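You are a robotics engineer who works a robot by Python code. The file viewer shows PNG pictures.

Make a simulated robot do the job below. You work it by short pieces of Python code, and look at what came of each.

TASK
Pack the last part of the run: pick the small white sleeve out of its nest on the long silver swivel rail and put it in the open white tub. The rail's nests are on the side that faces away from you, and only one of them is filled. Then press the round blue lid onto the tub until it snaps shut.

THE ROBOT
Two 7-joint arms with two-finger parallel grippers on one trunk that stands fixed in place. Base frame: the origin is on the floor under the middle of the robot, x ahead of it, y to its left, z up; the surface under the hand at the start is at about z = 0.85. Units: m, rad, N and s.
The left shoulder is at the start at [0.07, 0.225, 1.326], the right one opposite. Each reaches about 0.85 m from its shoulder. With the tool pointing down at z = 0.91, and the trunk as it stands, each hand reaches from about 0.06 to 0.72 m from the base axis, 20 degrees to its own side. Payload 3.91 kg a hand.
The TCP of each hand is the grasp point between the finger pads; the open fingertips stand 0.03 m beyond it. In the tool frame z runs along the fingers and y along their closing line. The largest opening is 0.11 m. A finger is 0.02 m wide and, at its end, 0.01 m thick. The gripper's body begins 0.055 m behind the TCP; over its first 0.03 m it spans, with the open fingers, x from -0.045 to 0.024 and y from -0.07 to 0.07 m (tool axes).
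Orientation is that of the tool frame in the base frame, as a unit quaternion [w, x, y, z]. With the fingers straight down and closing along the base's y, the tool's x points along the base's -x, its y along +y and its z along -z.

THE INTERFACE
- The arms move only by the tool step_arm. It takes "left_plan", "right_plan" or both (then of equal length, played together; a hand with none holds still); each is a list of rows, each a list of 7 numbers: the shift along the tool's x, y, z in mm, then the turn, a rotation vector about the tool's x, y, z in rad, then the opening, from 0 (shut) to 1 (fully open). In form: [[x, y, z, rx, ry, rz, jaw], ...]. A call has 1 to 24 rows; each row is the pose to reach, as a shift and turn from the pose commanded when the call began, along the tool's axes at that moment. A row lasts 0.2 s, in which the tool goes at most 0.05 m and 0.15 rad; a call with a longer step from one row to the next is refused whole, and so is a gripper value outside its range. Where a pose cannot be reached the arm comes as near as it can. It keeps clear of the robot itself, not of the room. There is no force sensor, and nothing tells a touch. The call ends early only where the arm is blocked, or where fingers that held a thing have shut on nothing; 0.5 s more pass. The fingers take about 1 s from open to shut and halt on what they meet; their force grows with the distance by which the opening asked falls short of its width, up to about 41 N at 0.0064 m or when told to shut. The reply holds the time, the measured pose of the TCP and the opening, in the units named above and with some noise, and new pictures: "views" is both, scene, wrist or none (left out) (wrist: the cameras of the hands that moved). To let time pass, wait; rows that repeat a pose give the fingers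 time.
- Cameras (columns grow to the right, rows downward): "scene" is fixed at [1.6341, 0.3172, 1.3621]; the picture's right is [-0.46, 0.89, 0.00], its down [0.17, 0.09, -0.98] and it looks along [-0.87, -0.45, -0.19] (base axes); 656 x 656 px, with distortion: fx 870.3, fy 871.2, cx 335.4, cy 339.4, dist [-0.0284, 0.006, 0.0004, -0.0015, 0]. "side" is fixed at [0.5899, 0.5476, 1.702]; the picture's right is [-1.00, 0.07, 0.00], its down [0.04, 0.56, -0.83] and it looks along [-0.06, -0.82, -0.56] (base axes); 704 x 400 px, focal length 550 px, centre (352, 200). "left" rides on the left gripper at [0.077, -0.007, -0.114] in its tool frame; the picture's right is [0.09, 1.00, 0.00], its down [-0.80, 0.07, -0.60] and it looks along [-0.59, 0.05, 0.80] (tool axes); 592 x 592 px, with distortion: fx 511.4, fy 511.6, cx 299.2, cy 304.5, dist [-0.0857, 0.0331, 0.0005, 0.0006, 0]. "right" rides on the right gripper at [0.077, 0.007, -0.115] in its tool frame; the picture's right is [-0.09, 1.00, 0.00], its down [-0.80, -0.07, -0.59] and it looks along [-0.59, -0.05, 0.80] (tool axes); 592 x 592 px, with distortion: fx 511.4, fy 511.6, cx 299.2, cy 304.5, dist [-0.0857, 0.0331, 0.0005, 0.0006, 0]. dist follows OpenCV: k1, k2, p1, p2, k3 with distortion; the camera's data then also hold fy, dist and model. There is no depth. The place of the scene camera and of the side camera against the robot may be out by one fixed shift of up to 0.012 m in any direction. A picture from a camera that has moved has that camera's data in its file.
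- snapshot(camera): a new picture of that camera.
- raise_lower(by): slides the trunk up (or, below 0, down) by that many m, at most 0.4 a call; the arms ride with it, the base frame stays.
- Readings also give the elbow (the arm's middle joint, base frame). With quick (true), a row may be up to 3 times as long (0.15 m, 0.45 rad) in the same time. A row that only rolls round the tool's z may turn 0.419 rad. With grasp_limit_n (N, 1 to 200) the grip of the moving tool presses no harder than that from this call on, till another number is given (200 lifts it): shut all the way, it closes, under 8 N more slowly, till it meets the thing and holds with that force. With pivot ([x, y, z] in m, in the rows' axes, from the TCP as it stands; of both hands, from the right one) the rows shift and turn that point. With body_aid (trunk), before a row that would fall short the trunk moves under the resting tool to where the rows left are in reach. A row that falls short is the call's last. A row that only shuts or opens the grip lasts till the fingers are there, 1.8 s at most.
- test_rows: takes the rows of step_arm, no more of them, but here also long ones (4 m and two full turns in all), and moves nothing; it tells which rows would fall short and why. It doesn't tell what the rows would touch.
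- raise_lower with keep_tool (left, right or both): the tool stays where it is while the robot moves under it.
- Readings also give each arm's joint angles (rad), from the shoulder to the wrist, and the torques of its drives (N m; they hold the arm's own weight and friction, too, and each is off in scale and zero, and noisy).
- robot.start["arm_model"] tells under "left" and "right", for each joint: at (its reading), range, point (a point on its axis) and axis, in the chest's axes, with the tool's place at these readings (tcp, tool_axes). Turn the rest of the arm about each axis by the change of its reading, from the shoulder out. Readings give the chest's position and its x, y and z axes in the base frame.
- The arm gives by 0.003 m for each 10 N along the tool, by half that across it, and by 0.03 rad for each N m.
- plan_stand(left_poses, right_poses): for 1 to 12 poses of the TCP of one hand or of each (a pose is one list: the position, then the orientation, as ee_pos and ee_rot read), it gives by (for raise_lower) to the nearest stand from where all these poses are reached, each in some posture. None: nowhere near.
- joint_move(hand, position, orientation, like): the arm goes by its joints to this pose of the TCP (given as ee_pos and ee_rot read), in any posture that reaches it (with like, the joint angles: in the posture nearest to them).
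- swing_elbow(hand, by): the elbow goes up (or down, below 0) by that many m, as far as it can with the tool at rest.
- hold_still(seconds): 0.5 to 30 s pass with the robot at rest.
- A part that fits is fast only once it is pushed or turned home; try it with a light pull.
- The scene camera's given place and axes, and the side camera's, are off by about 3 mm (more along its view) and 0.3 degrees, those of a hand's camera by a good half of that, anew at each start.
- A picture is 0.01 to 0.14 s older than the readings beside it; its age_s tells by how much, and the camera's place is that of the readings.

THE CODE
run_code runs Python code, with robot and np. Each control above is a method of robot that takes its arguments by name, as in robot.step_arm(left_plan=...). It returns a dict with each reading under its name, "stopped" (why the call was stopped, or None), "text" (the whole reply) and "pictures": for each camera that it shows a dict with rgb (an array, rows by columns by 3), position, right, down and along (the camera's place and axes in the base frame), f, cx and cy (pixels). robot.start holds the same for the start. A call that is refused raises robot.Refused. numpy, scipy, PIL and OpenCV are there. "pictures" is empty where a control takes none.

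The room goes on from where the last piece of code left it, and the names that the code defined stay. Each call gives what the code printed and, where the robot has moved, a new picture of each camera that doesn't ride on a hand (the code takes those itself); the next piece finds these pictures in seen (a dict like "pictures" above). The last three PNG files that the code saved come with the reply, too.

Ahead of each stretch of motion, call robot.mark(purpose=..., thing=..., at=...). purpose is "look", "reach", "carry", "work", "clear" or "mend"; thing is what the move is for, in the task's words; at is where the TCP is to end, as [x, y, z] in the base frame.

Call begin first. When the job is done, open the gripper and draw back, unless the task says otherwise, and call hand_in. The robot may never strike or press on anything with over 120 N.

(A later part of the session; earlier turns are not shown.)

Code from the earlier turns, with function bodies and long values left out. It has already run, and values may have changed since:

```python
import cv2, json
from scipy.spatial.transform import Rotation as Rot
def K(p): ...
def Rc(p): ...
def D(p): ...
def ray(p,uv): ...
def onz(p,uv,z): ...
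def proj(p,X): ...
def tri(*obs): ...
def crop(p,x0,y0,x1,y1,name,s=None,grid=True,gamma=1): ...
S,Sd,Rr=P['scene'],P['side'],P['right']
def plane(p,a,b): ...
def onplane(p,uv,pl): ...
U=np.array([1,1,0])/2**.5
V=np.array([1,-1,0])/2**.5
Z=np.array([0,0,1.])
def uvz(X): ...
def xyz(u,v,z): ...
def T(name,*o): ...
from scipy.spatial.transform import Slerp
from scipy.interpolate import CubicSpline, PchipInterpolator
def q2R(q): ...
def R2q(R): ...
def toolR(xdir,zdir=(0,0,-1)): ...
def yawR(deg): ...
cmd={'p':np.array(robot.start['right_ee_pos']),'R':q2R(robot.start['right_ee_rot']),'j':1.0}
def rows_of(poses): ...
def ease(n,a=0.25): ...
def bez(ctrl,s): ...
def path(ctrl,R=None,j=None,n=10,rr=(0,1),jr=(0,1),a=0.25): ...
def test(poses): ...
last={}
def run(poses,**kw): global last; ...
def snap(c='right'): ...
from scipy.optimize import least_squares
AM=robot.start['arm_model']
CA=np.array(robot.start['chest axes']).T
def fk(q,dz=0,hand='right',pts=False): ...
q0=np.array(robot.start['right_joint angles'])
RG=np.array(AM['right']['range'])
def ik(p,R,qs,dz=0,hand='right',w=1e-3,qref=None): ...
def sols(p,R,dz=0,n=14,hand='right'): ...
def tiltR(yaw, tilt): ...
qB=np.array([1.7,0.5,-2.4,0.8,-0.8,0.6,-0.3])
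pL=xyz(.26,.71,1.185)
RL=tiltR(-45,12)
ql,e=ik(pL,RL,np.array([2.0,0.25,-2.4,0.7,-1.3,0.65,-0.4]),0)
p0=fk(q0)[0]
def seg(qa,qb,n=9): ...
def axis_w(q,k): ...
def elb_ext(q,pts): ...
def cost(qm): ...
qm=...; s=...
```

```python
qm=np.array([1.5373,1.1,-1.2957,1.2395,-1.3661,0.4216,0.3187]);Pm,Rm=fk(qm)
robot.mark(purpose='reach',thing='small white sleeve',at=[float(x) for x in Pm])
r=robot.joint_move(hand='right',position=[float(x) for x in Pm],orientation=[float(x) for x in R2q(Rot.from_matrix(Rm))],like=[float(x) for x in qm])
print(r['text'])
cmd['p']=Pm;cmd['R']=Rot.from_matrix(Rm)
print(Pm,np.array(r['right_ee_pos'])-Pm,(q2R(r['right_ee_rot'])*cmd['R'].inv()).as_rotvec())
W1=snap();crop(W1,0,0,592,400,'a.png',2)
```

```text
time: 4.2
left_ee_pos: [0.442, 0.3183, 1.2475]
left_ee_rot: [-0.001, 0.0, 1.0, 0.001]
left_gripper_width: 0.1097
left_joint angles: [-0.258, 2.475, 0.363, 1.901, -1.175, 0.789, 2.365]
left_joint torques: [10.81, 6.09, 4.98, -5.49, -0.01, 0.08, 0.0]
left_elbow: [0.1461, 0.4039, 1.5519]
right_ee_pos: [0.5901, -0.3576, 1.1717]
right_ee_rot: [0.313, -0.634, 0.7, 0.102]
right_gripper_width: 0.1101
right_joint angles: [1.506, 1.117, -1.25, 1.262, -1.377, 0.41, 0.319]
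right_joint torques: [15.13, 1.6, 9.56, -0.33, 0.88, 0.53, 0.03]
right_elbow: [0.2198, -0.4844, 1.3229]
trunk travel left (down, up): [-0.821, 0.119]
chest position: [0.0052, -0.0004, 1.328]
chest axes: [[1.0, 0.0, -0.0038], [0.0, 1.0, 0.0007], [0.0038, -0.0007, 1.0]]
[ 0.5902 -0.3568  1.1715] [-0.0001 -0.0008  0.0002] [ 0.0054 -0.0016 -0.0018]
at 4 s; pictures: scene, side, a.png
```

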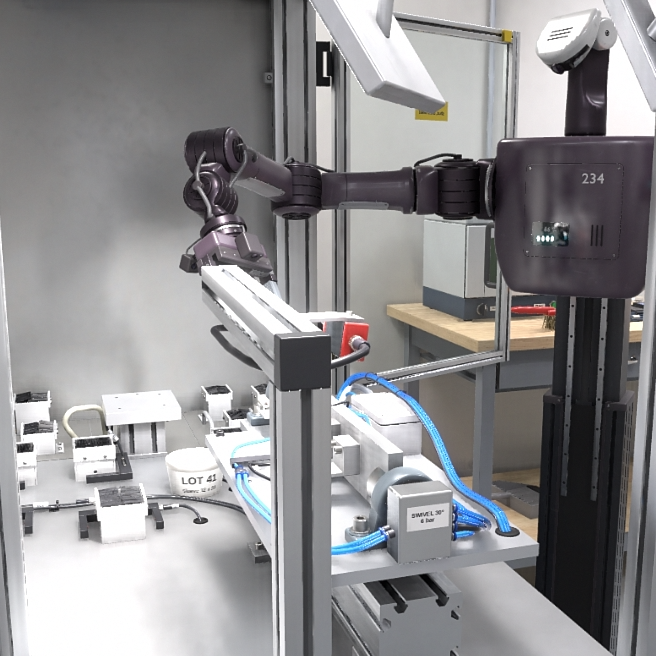

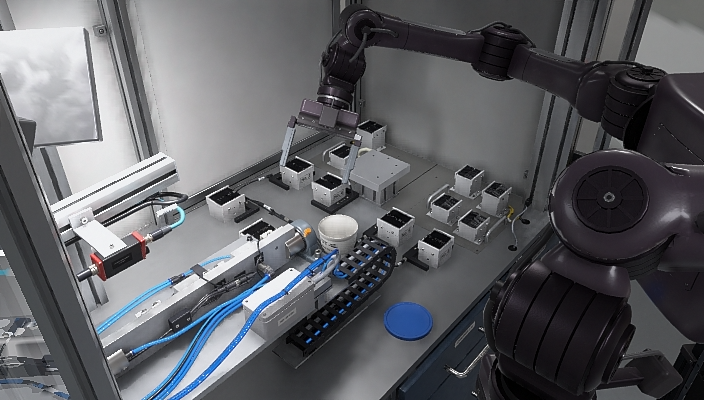

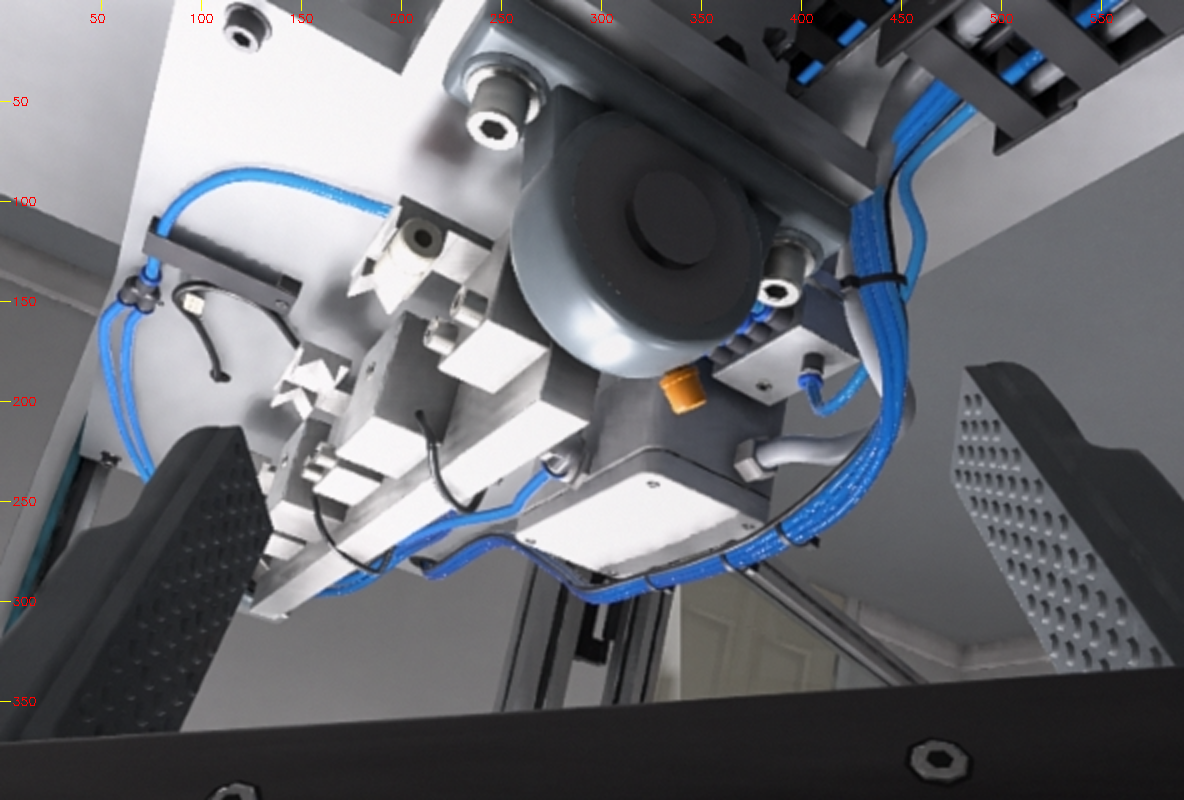

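```python
def avg(c='right',n=6):
    ps=[snap(c) for _ in range(n)];p=dict(ps[-1]);p['rgb']=np.mean([x['rgb'] for x in ps],0).round().astype(np.uint8)
    for k in ['position','right','down','along']: p[k]=np.mean([x[k] for x in ps],0)
    return p
def virt(p,X,span,N=1000,up=Z):
    o=np.array(p['position']);a=X-o;dist=np.linalg.norm(a);a/=dist;r=np.cross(a,up);r/=np.linalg.norm(r);d=np.cross(a,r)
    f=N*dist/span;g=np.mgrid[0:N,0:N];dirs=a+((g[1]-N/2)/f)[...,None]*r+((g[0]-N/2)/f)[...,None]*d
    Y=dirs@Rc(p);x=Y[...,0]/Y[...,2];y=Y[...,1]/Y[...,2];k=D(p);r2=x*x+y*y;rad=1+k[0]*r2+k[1]*r2*r2
    xd=x*rad+2*k[2]*x*y+k[3]*(r2+2*x*x);yd=y*rad+k[2]*(r2+2*y*y)+2*k[3]*x*y;Km=K(p)
    im=cv2.remap(p['rgb'],(Km[0,0]*xd+Km[0,2]).astype('f4'),(Km[1,1]*yd+Km[1,2]).astype('f4'),cv2.INTER_CUBIC)
    return dict(rgb=im,position=o,right=r,down=d,along=a,f=f,cx=N/2,cy=N/2)
def show(p,name,lines=(),gamma=1):
    q=dict(p);im=p['rgb'].copy()
    if gamma!=1: im=(255*(im/255.)**gamma).astype(np.uint8)
    for L,col in lines:
        uv=np.atleast_2d(proj(p,L))
        if len(uv)==1: cv2.circle(im,tuple(int(v) for v in uv[0].round()),3,col,-1)
        else: cv2.polylines(im,[(uv*16).round().astype(np.int32)],False,col,1,cv2.LINE_AA,4)
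    q['rgb']=im;crop(q,0,0,im.shape[1],im.shape[0],name,1)
W1=avg();S1=avg('scene');Sd1=avg('side')
X=onz(W1,(205,130),1.075);print(uvz(X))
v1=virt(W1,X,0.11);show(v1,'a.png',gamma=1.6)
v2=virt(S1,X,0.11);show(v2,'b.png',gamma=3)
v3=virt(Sd1,X,0.11);show(v3,'c.png',gamma=2)
```

```text
[0.2672 0.6847 1.075 ]
at 4 s; pictures: a.png, b.png, c.png
```

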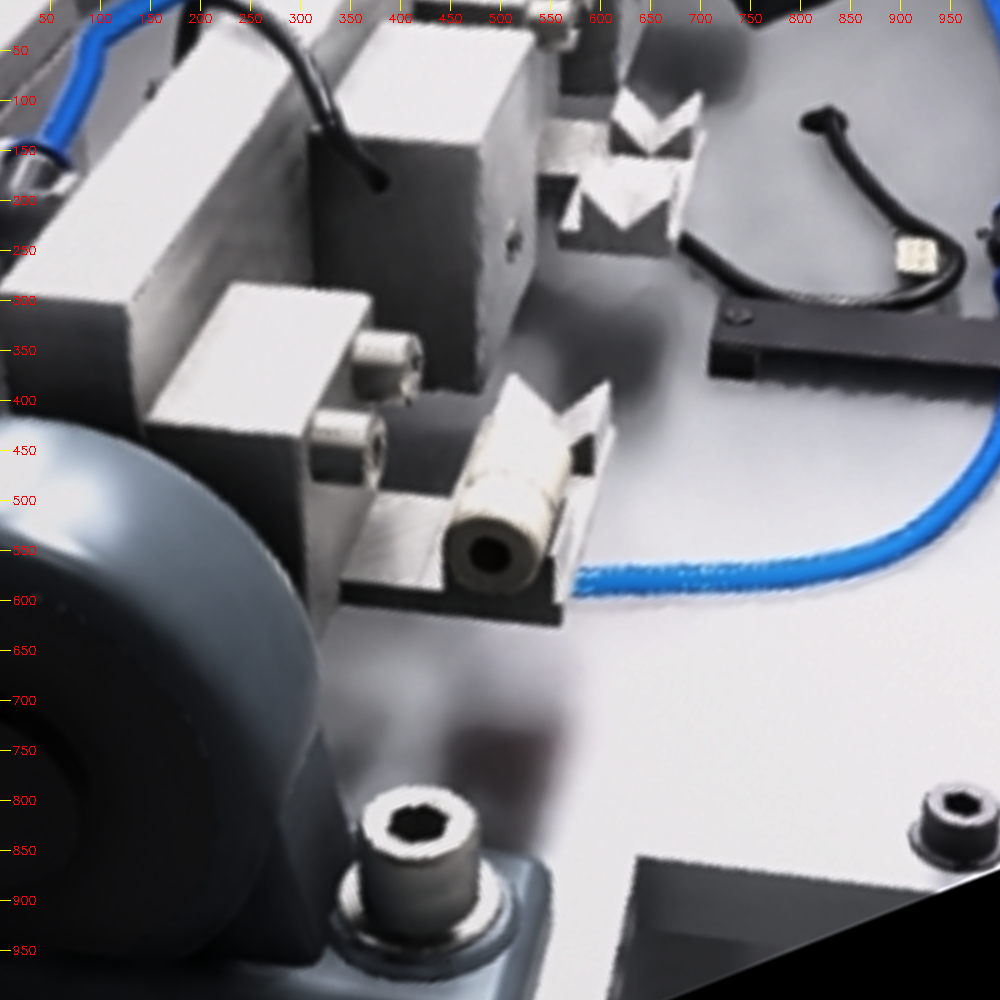

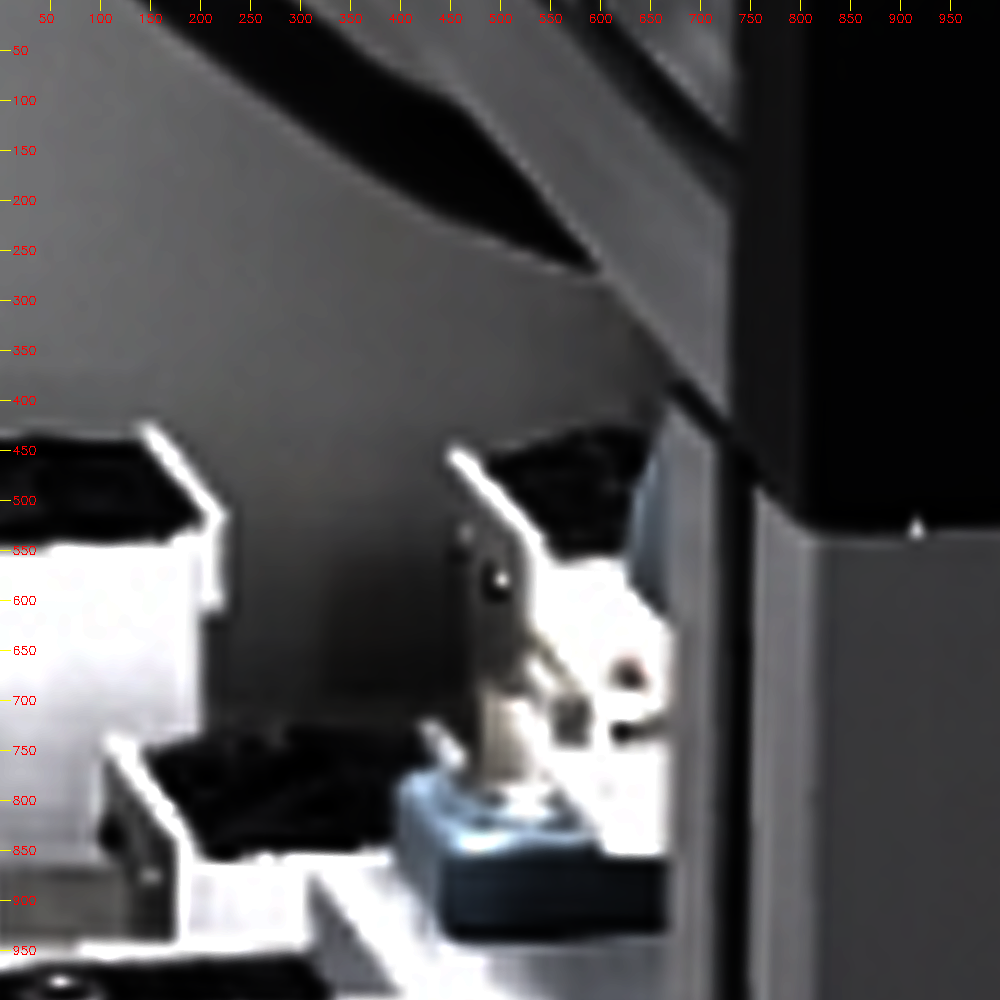

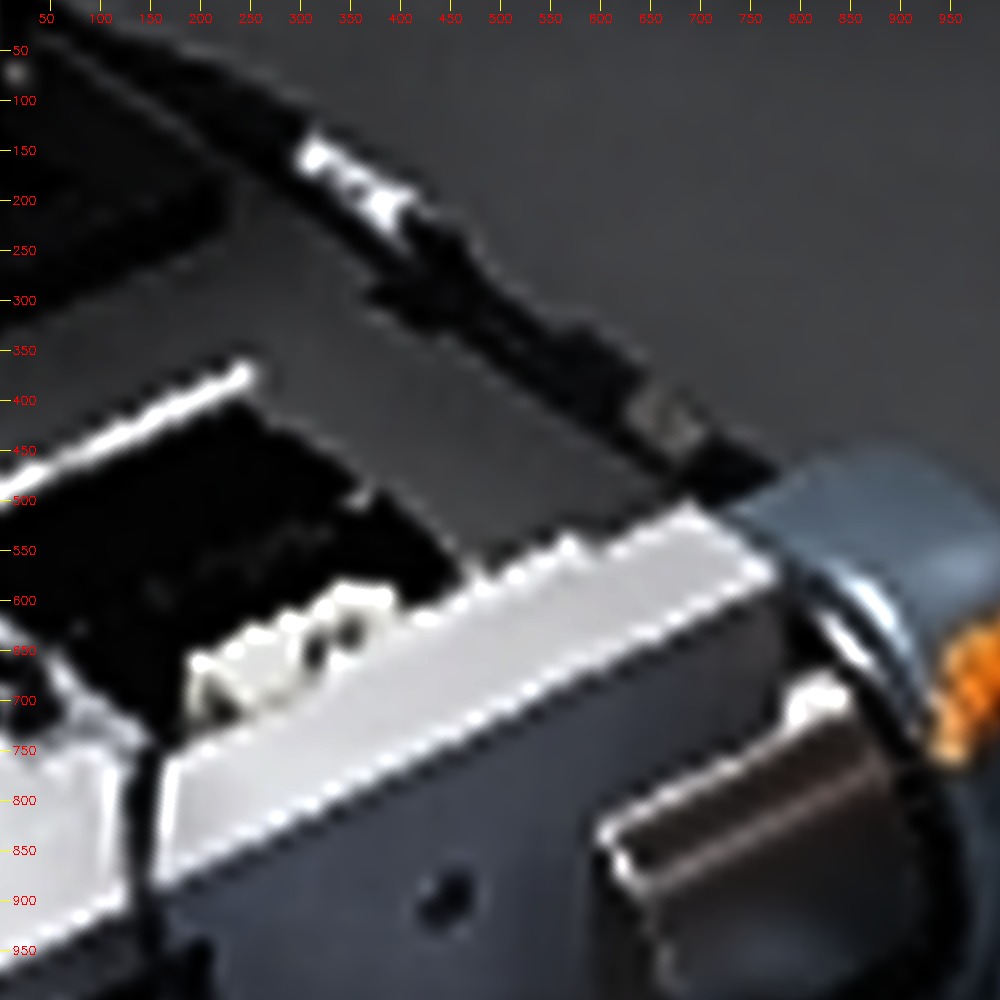

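```python
T('screw',(S,(219,431)),(Sd,(249,237.5)),(v1,(960,805)))
T('rail corner',(v1,(128,305)),(v3,(690,505)))
T('hole',(v1,(490,553)),(v2,(628,672)))
T('hole',(v1,(490,553)),(v3,(385,630)))
T('block',(v1,(303,435)),(v3,(568,535)))
T('Vtip',(v1,(608,380)),(v3,(195,655)))
T('bolt',(v1,(418,822)),(v2,(505,700)))
for nm,pp,RR in [('x=+V',xyz(.28,.70,1.175),tiltR(-45,15)),('x=-U',xyz(.29,.68,1.175),toolR(-U,[.25,-.0,-1])),('mid',xyz(.28,.69,1.175),toolR([0,-1,0],[.25,0.05,-1]))]:
    print(nm,ik(pp,RR,qB));test(path([pp],RR,0.45,n=12))
```

```text
screw [ 0.7288 -0.3182  1.0266] uvz [0.2904 0.7403 1.0266] [0.0026, 0.004, 0.0039]
rail corner [ 0.6472 -0.2662  1.0958] uvz [0.2694 0.6458 1.0958] [0.0031, 0.0031]
hole [ 0.6799 -0.2779  1.058 ] uvz [0.2843 0.6773 1.058 ] [0.0033, 0.0033]
hole [ 0.6819 -0.2853  1.0615] uvz [0.2805 0.6839 1.0615] [0.0034, 0.0034]
block [ 0.6612 -0.2788  1.0812] uvz [0.2704 0.6647 1.0812] [0.0033, 0.0033]
Vtip [ 0.7045 -0.2721  1.0692] uvz [0.3058 0.6905 1.0692] [0.0005, 0.0005]
bolt [ 0.6543 -0.3067  1.0461] uvz [0.2457 0.6795 1.0461] [0.0002, 0.0002]
x=+V (array([ 1.9844,  0.1927, -2.4845,  0.7095, -1.232 ,  0.6321, -0.2815]), np.float64(5.477403137769088e-06))
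every row is in reach
x=-U (array([ 1.9274,  0.4132, -2.0337,  0.8302, -1.3239,  0.3551,  1.2077]), np.float64(1.1893456863996393e-05))
every row is in reach
mid (array([ 1.9766,  0.4382, -2.1664,  0.8642, -1.2257,  0.4916,  0.4662]), np.float64(6.288460188565237e-06))
every row is in reach
at 4 s; pictures: scene, side
```

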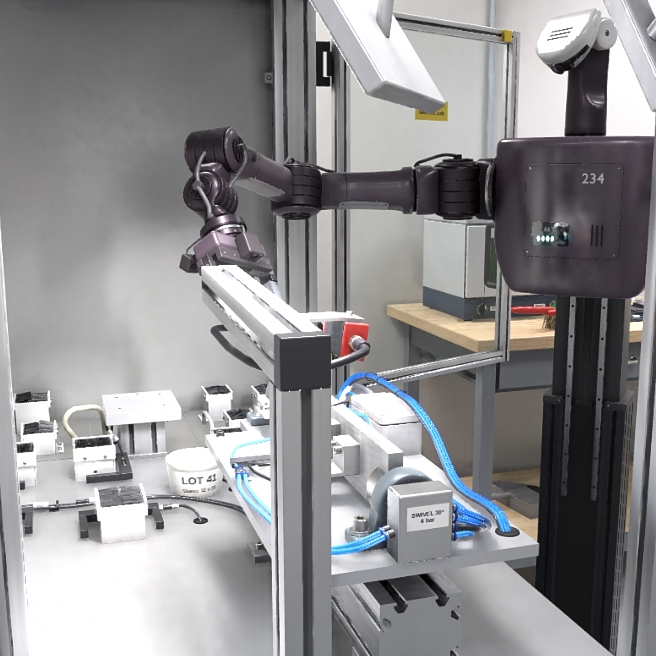

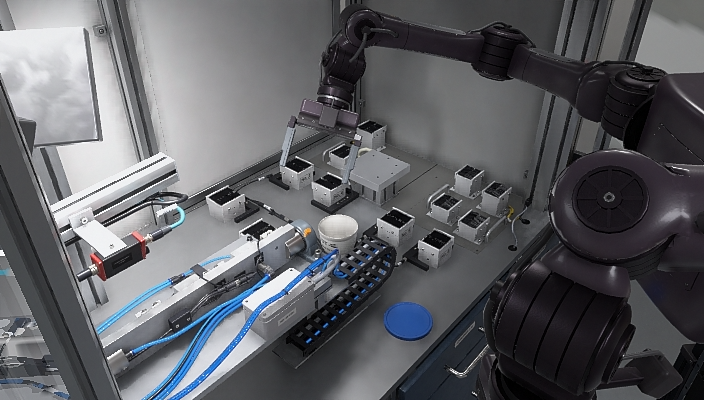

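```python
pp=xyz(.285,.683,1.16);RR=tiltR(-45,11)
ps=path([xyz(.25,.69,1.19),pp],RR,0.38,n=12)
r=test(ps)
if 'every row' in r['text']:
    robot.mark(purpose='reach',thing='small white sleeve',at=[float(x) for x in pp])
    run(ps);W2=avg();crop(W2,0,0,592,400,'a.png',2)
    v4=virt(W2,xyz(.29,.682,1.06),0.09,up=-V);show(v4,'b.png',gamma=1.6)
```

```text
every row is in reach
stopped: None t 7.1 pos [ 0.6859 -0.2807  1.1598] uvz [0.2865 0.6835 1.1598] err mm [ 1.4206  0.7285 -0.2   ] rot err [-0.0027  0.0002 -0.0001] w 0.0421
 q [1.936, 0.22, -2.325, 0.682, -1.344, 0.555, -0.354] tau [21.1, -0.29, 3.23, -6.68, 0.04, -0.1, -0.02] elbow [0.3529, -0.2731, 1.4205] chest [0.0058, 0.0, 1.3263]
at 7 s; pictures: scene, side, a.png, b.png
```

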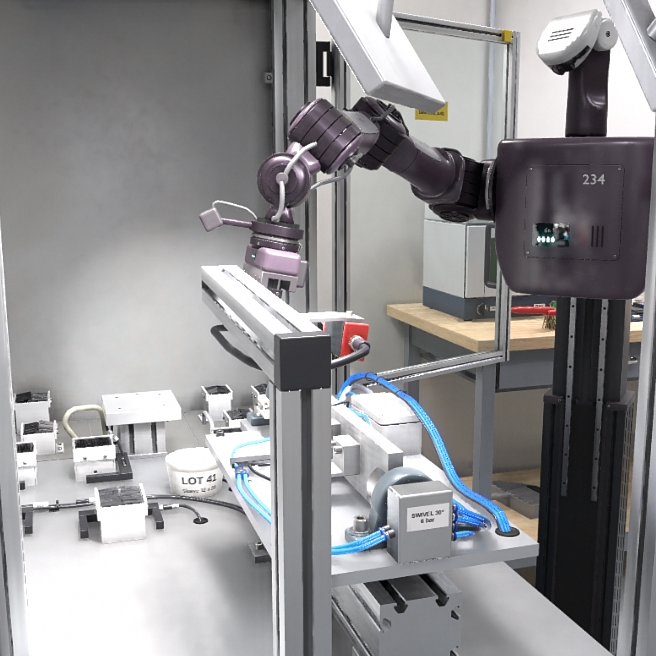

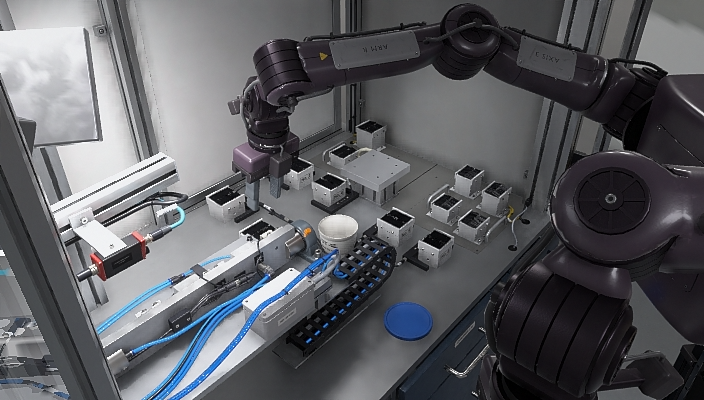

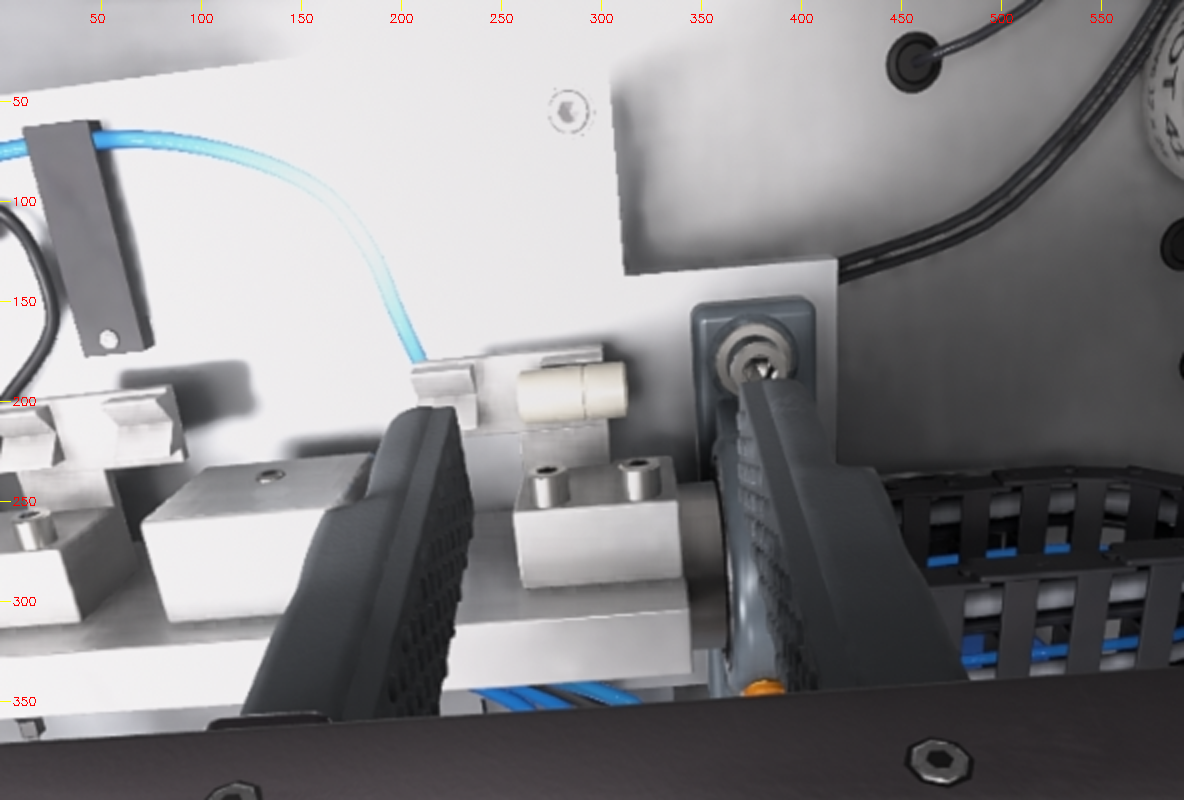

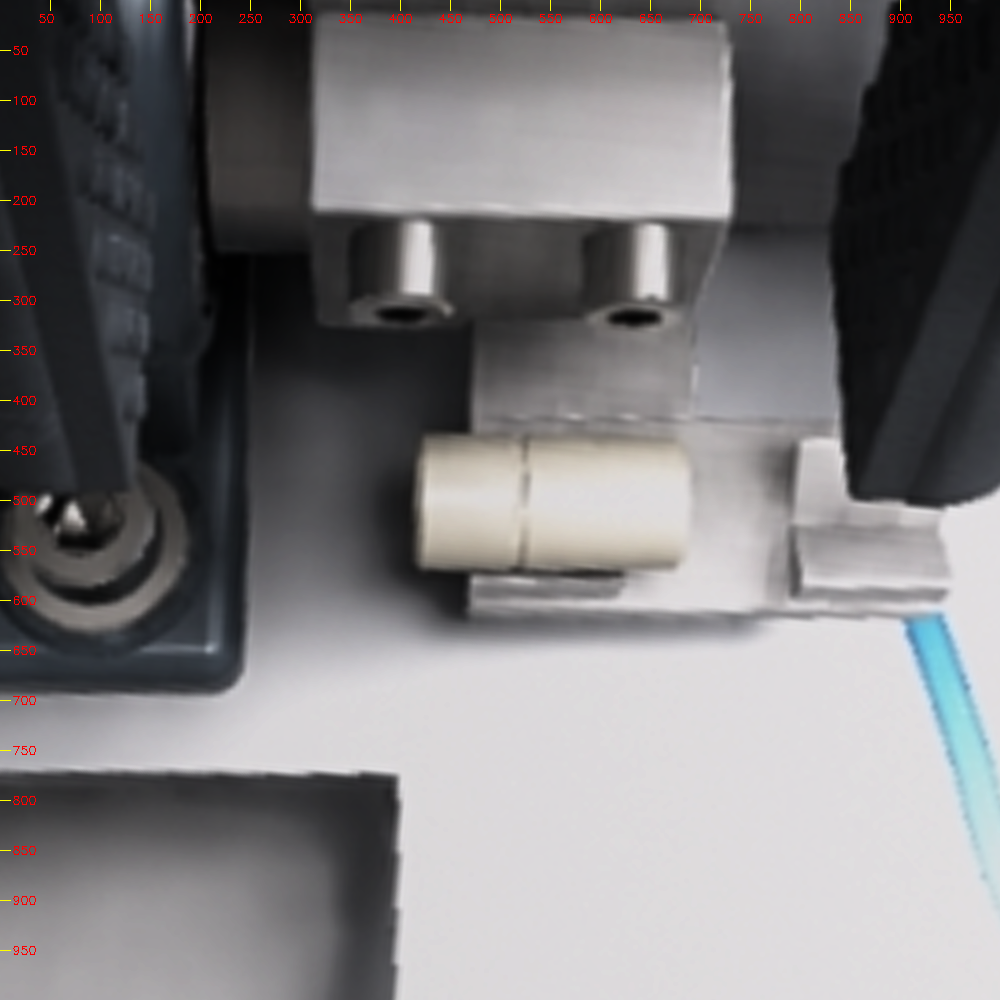

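```python
T('block corner -u',(v1,(303,435)),(v4,(312,210)))
T('block corner +u',(v1,(372,295)),(v4,(728,217)))
T('screw1 face',(v1,(376,445)),(v4,(402,313)))
T('screw2 face',(v1,(415,362)),(v4,(634,318)))
T('hole',(v1,(490,553)),(v4,(418,502)))
T('V far tip outer',(v1,(608,380)),(v4,(948,592)))
T('V2 near outer tip',(v1,(595,433)),(v4,(803,592)))
T('nest base corner',(v1,(560,603)),(v4,(470,608)))
T('bolt',(v1,(418,822)),(v4,(80,517)))
T('plate screw',(v1,(960,805)),(W2,(284,55)))
T('plate corner',(v1,(637,857)),(v4,(399,776)))
T('rail corner',(v1,(128,305)),(W2,(345,311)))
print(uvz(W2['position']))
for uv in [(420,502),(688,506),(550,436),(550,571)]: print(uvz(onz(v4,uv,1.058)))
# fingertip check
r=robot.snapshot(camera='right');pT=np.array(last['right_ee_pos']);RT=q2R(last['right_ee_rot']);w=last['right_gripper_width']
L=[]
for sg in (1,-1):
    L.append((np.array([pT+RT.apply(a) for a in [(.01,sg*w/2,0),(.01,sg*w/2,.03),(-.01,sg*w/2,.03),(-.01,sg*w/2,0)]]),(255,0,0)))
    L.append((np.array([pT+RT.apply(a) for a in [(.01,sg*w/2,.03),(.01,sg*(w/2+.01),.03),(.01,sg*(w/2+.01),0)]]),(0,255,0)))
v5=virt(W2,pT+RT.apply([0,0,.02]),0.09,up=-V);show(v5,'a.png',L,gamma=.6)
```

```text
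block corner -u [ 0.6605 -0.2741  1.0772] uvz [0.2732 0.6608 1.0772] [0.0, 0.0]
block corner +u [ 0.6855 -0.2487  1.0769] uvz [0.3088 0.6606 1.0769] [0.0002, 0.0002]
screw1 face [ 0.6709 -0.2735  1.072 ] uvz [0.2809 0.6678 1.072 ] [0.0005, 0.0005]
screw2 face [ 0.6853 -0.2594  1.0721] uvz [0.3011 0.668  1.0721] [0.0005, 0.0005]
hole [ 0.6815 -0.2817  1.0574] uvz [0.2826 0.6811 1.0574] [0.0006, 0.0006]
V far tip outer [ 0.721  -0.2523  1.055 ] uvz [0.3315 0.6882 1.055 ] [0.0008, 0.0008]
V2 near outer tip [ 0.7117 -0.2618  1.0544] uvz [0.3181 0.6884 1.0544] [0.0007, 0.0007]
nest base corner [ 0.6906 -0.2837  1.0478] uvz [0.2877 0.6889 1.0478] [0.0006, 0.0006]
bolt [ 0.6573 -0.3033  1.0421] uvz [0.2503 0.6792 1.0421] [0.0006, 0.0006]
plate screw [ 0.7296 -0.3175  1.021 ] uvz [0.2914 0.7404 1.021 ] [0.001, 0.001]
plate corner [ 0.6943 -0.2963  1.0144] uvz [0.2814 0.7004 1.0144] [0.0007, 0.0007]
rail corner [ 0.6455 -0.2602  1.0928] uvz [0.2724 0.6404 1.0928] [0.0014, 0.0014]
[0.2799 0.7358 1.2879]
[0.2828 0.6818 1.058 ]
[0.3072 0.6819 1.058 ]
[0.2947 0.6755 1.058 ]
[0.2946 0.6881 1.058 ]
at 7 s; pictures: a.png
```

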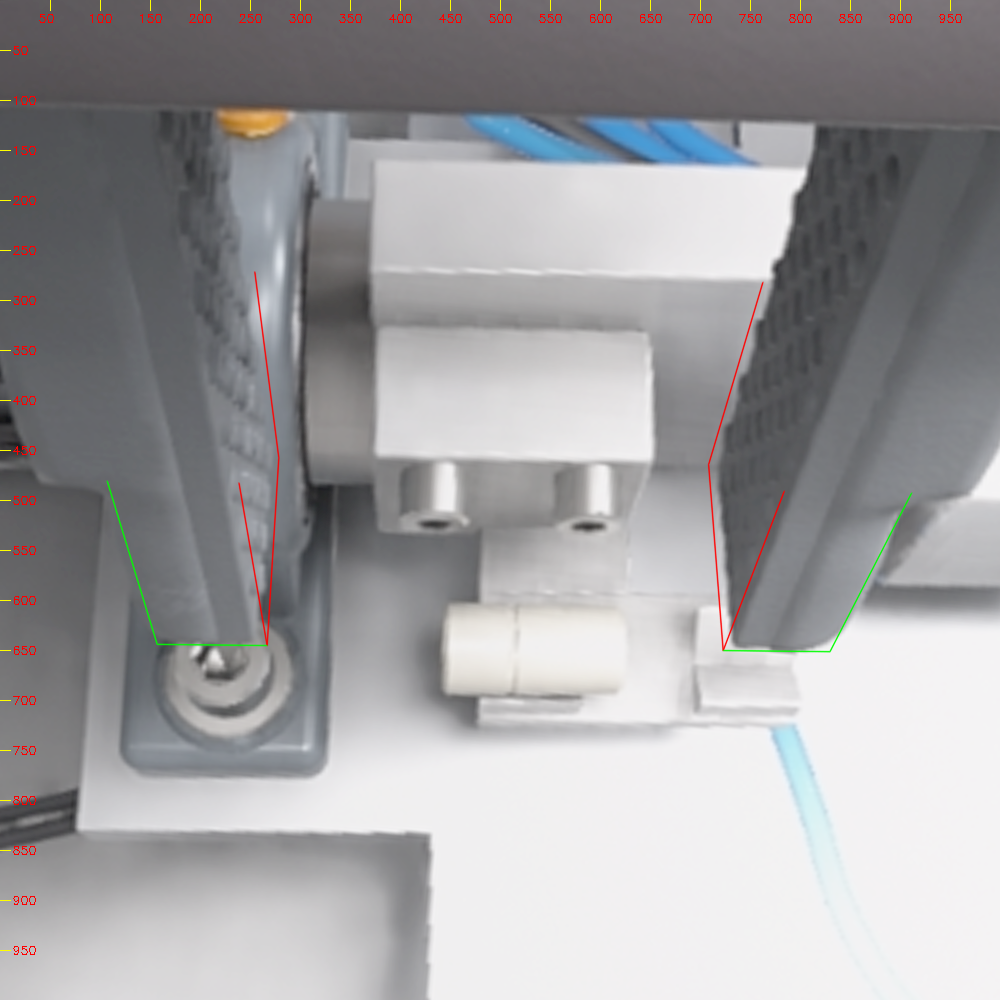

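```python
RG_=tiltR(-45,8)
tipG=xyz(.295,.6835,1.0568);pG=tipG-RG_.apply([0,0,.03])
off=np.array(last['right_ee_pos'])-cmd['p']
test(path([pG-off],RG_,0.31,n=7))
pH=pG+Z*0.014-off
ps=path([pH],RG_,0.31,n=6)
r=test(ps)
if 'every row' in r['text']:
    robot.mark(purpose='reach',thing='small white sleeve',at=[float(x) for x in pG])
    run(ps);W3=avg()
    def fingers(r):
        pT=np.array(r['right_ee_pos']);RT=q2R(r['right_ee_rot']);w=r['right_gripper_width'];L=[]
        for sg in (1,-1):
            L.append((np.array([pT+RT.apply(a) for a in [(.01,sg*w/2,0),(.01,sg*w/2,.03),(-.01,sg*w/2,.03),(-.01,sg*w/2,0)]]),(255,0,0)))
        return L
    def circ(c,r,a=np.array([1.,0,0]),b=np.array([0,1.,0]),n=72):
        t=np.linspace(0,2*np.pi,n+1);return c+r*(np.outer(np.cos(t),a)+np.outer(np.sin(t),b))
    v6=virt(W3,xyz(.295,.6815,1.0575),0.08,up=-V)
    show(v6,'a.png',fingers(last)+[(circ(xyz(u,.6815,1.0575),.006,V,Z),(0,200,0)) for u in (.2828,.3072)])
    print('tip',uvz(np.array(last['right_ee_pos'])+q2R(last['right_ee_rot']).apply([0,0,.03])))
```

```text
every row is in reach
every row is in reach
stopped: None t 9.7 pos [ 0.6872 -0.2738  1.1017] uvz [0.2923 0.6795 1.1017] err mm [-0.331  -1.3128  0.992 ] rot err [-0.0002  0.0011 -0.0002] w 0.033
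 q [1.812, 0.194, -2.325, 0.604, -1.286, 0.579, -0.347] tau [21.88, -0.39, 3.21, -6.71, 0.0, 0.07, 0.02] elbow [0.36, -0.2687, 1.3859] chest [0.0059, -0.0001, 1.3263]
tip [0.2923 0.6837 1.072 ]
at 10 s; pictures: scene, side, a.png
```

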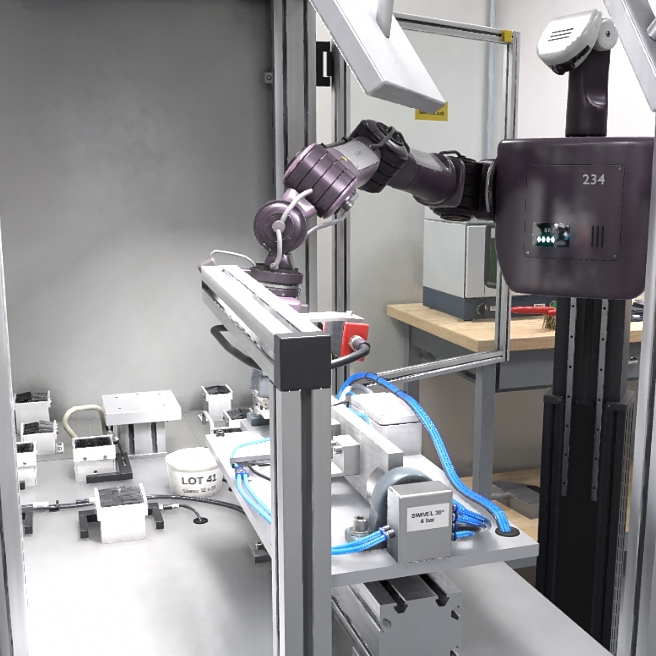

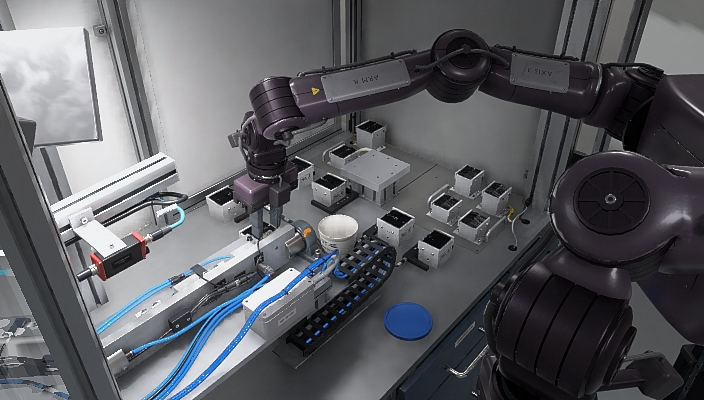

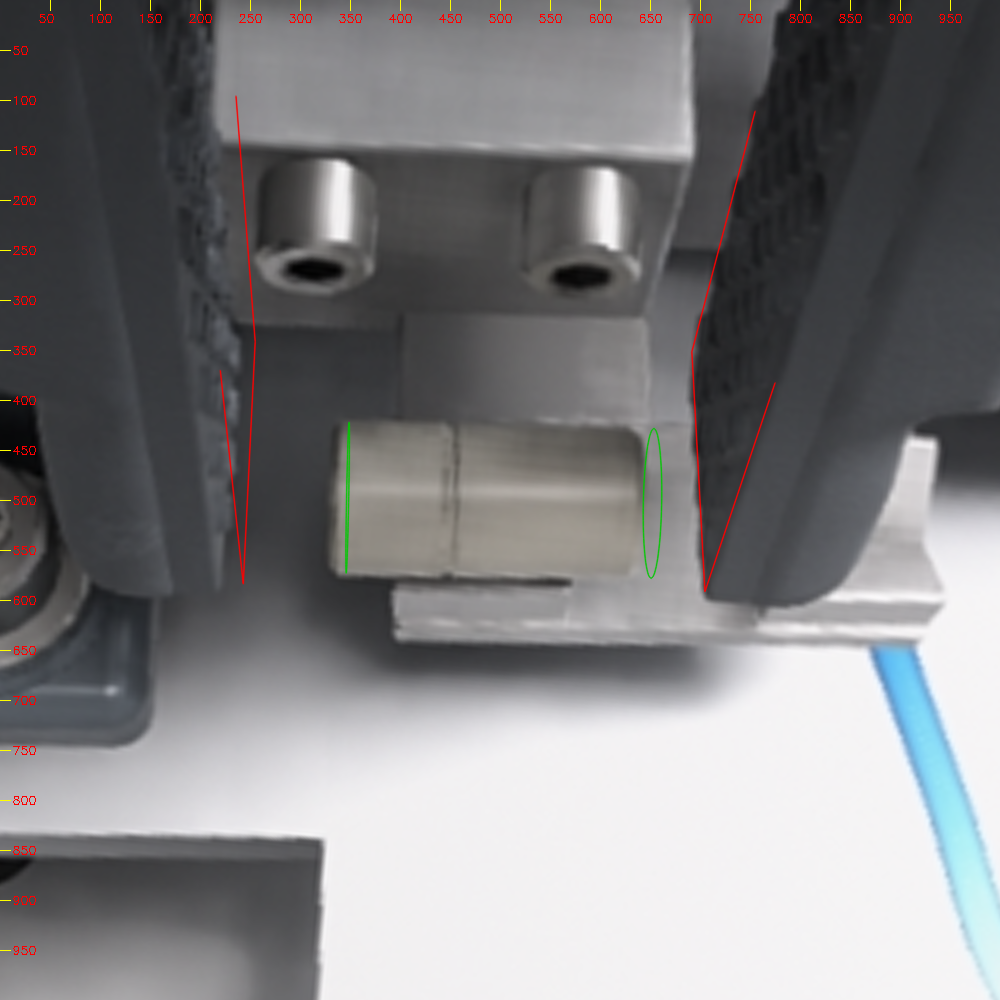

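```python
r=robot.snapshot(camera='right');print(r['text'])
A=np.array([snap()['position'] for _ in range(10)]);print(A.std(0),uvz(A.mean(0)))
RT=q2R(last['right_ee_rot']);print('tcp from cam',uvz(A.mean(0)-RT.apply([.077,.007,-.115])))
T('hole',(v1,(490,553)),(v6,(333,498)))
T('V far tip outer',(v1,(608,380)),(v6,(942,603)))
T('screw1',(v1,(376,445)),(v6,(315,268)))
T('screw2',(v1,(415,362)),(v6,(582,276)))
T('base corner',(v1,(560,603)),(v6,(396,632)))
# scale check: known separations seen from two heights
for z in (1.052,1.055,1.058):
    print(z,np.linalg.norm(onz(v4,(948,592),z)-onz(v4,(472,588),z)),np.linalg.norm(onz(v6,(942,603),z)-onz(v6,(392,600),z)),uvz(onz(v4,(948,592),z)),uvz(onz(v6,(942,603),z)))
```

```text
taken
[0. 0. 0.] [0.2853 0.7393 1.2251]
tcp from cam [0.2922 0.679  1.1005]
hole [ 0.6809 -0.2825  1.058 ] uvz [0.2817 0.6812 1.058 ] [0.0005, 0.0005]
V far tip outer [ 0.7206 -0.2525  1.0552] uvz [0.331  0.6881 1.0552] [0.0007, 0.0007]
screw1 [ 0.6704 -0.2742  1.0723] uvz [0.2802 0.6679 1.0723] [0.0004, 0.0004]
screw2 [ 0.6848 -0.26    1.0725] uvz [0.3004 0.6681 1.0725] [0.0005, 0.0005]
base corner [ 0.6902 -0.2844  1.0482] uvz [0.287  0.6892 1.0482] [0.0008, 0.0008]
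1.052 0.04434564463896621 0.04522169663283683 [0.3321 0.6885 1.052 ] [0.3318 0.6878 1.052 ]
1.055 0.04378168985339226 0.04443795838963342 [0.3314 0.6891 1.055 ] [0.331  0.6887 1.055 ]
1.058 0.043217735067818265 0.043654220146430014 [0.3308 0.6897 1.058 ] [0.3302 0.6896 1.058 ]
at 10 s; pictures: none, as the robot has not moved
```

```python
pg=cmd['p']+xyz(.0018,-.0005,-.014)
ps=path([pg],n=3);ps.append((pg,cmd['R'],0.0))
robot.mark(purpose='reach',thing='small white sleeve',at=[float(x) for x in pg])
run(ps,grasp_limit_n=15);W4=avg()
v7=virt(W4,xyz(.295,.6815,1.0575),0.08,up=-V)
show(v7,'a.png',fingers(last),gamma=.7)
print('tip',uvz(np.array(last['right_ee_pos'])+q2R(last['right_ee_rot']).apply([0,0,.03])))
vt=virt(Rr,np.array([0.5466,-0.4972,0.9]),0.14,up=np.array([1.,0,0]));show(vt,'b.png')
vl=virt(Rr,np.array([0.415,-0.238,0.855]),0.14,up=np.array([1.,0,0]));show(vl,'c.png')
```

```text
stopped: None t 12.4 pos [ 0.6891 -0.2698  1.0884] uvz [0.2965 0.678  1.0884] err mm [0.6497 1.0608 1.692 ] rot err [ 0.0045 -0.0032 -0.0006] w 0.0231
 q [1.787, 0.197, -2.307, 0.606, -1.265, 0.555, -0.332] tau [19.75, 0.07, 3.61, -5.0, -0.16, 0.13, 0.07] elbow [0.3659, -0.2702, 1.3752] chest [0.007, 0.0016, 1.3255]
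tip [0.2966 0.6822 1.0587]
at 12 s; pictures: scene, side, a.png, b.png, c.png
```

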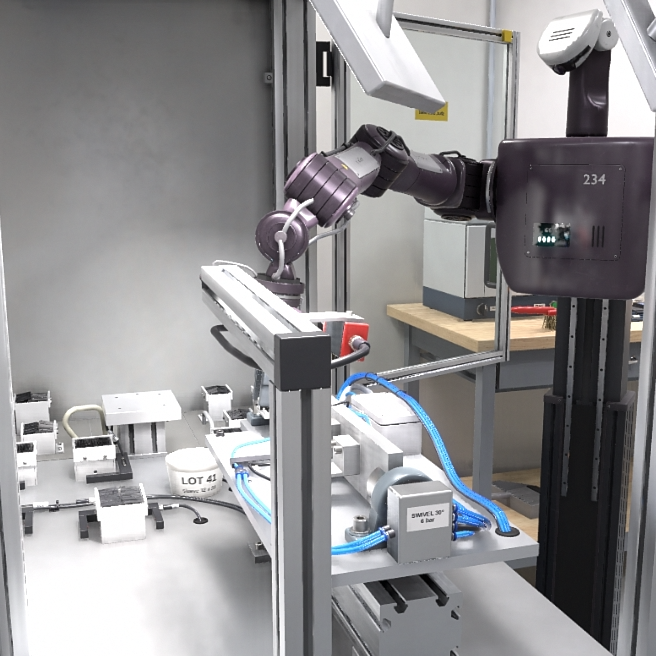

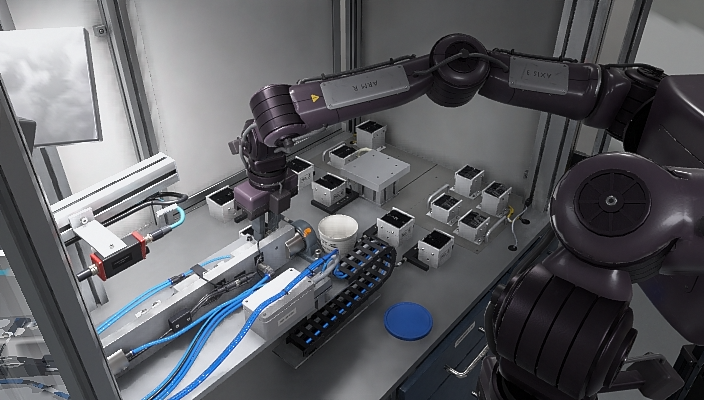

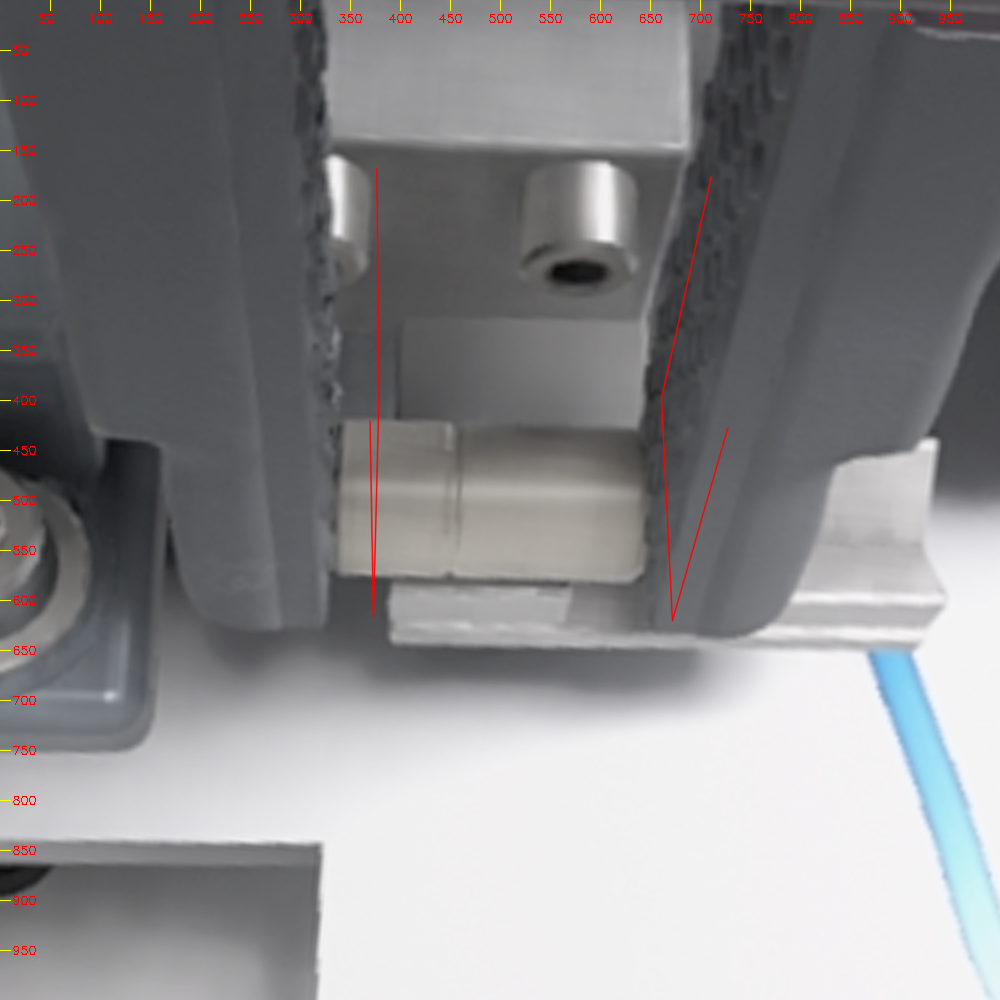

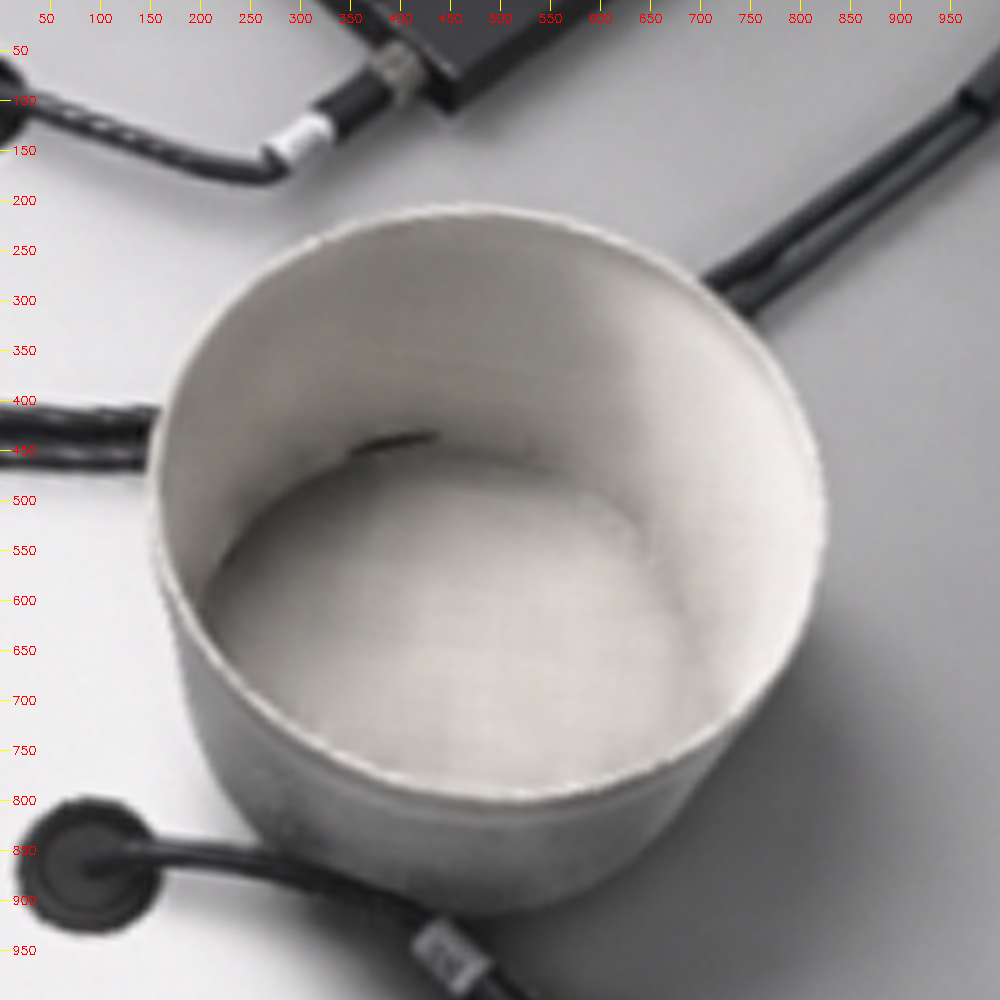

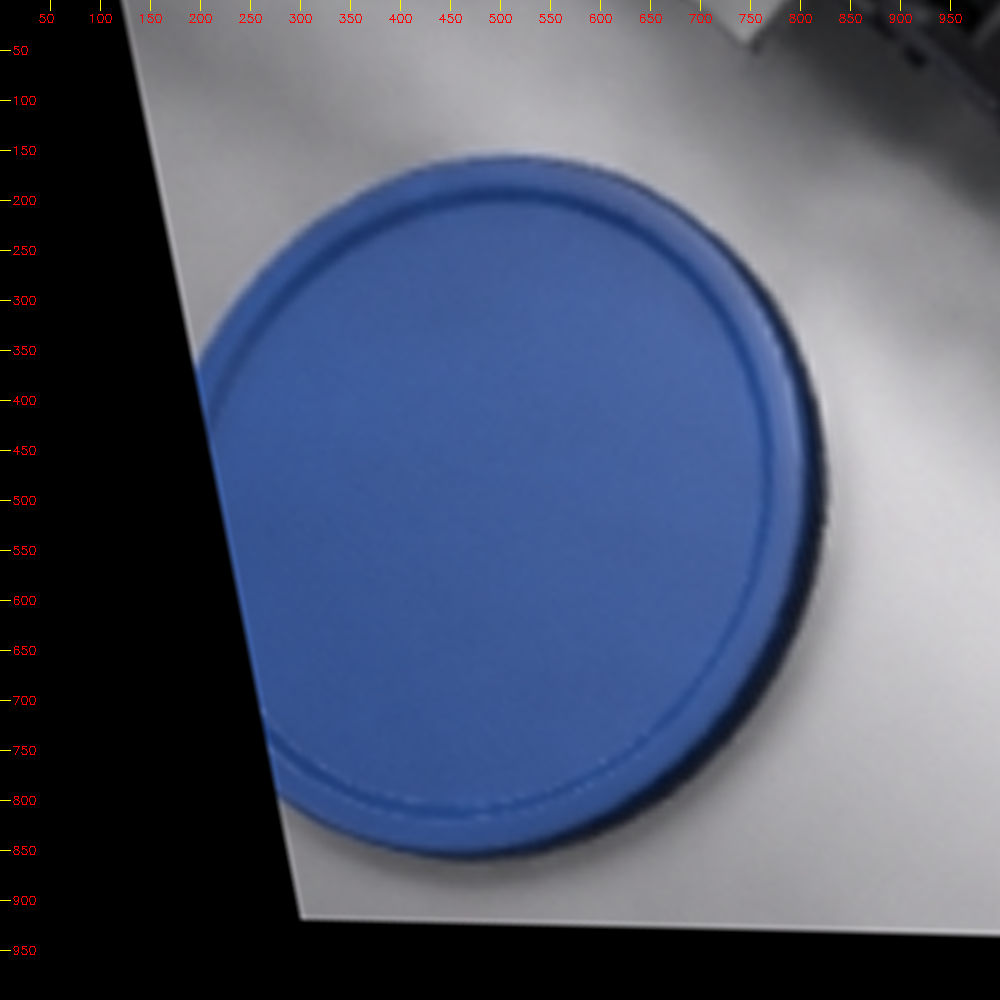

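```python
sh=np.array([-0.0025,-0.0033,-0.0095])
def fix(p): q=dict(p);q['position']=np.array(p['position'])+sh;return q
Sf,Sdf=fix(S1),fix(Sd1)
print('tub top',tri((vt,(487,502)),(Sdf,(338,227)),(Sf,(191,457))))
print('lid',tri((vl,(490,505)),(Sdf,(408,320))))
print('grommet',tri((Rr,(353,293)),(Sf,(200,520)),(W2,(456,31))))
Xc=xyz(.15,.53,.93)
vc1=virt(Rr,Xc,.3,up=V);show(vc1,'a.png',gamma=.6)
vc2=virt(Sdf,Xc,.3);show(vc2,'b.png',gamma=.6)
```

```text
tub top (array([ 0.5471, -0.4974,  0.9017]), [0.0027, 0.0004, 0.0029])
lid (array([ 0.416 , -0.2358,  0.8529]), [0.0011, 0.0011])
grommet (array([ 0.6462, -0.4146,  0.8475]), [0.0009, 0.001, 0.0015])
at 12 s; pictures: a.png, b.png
```

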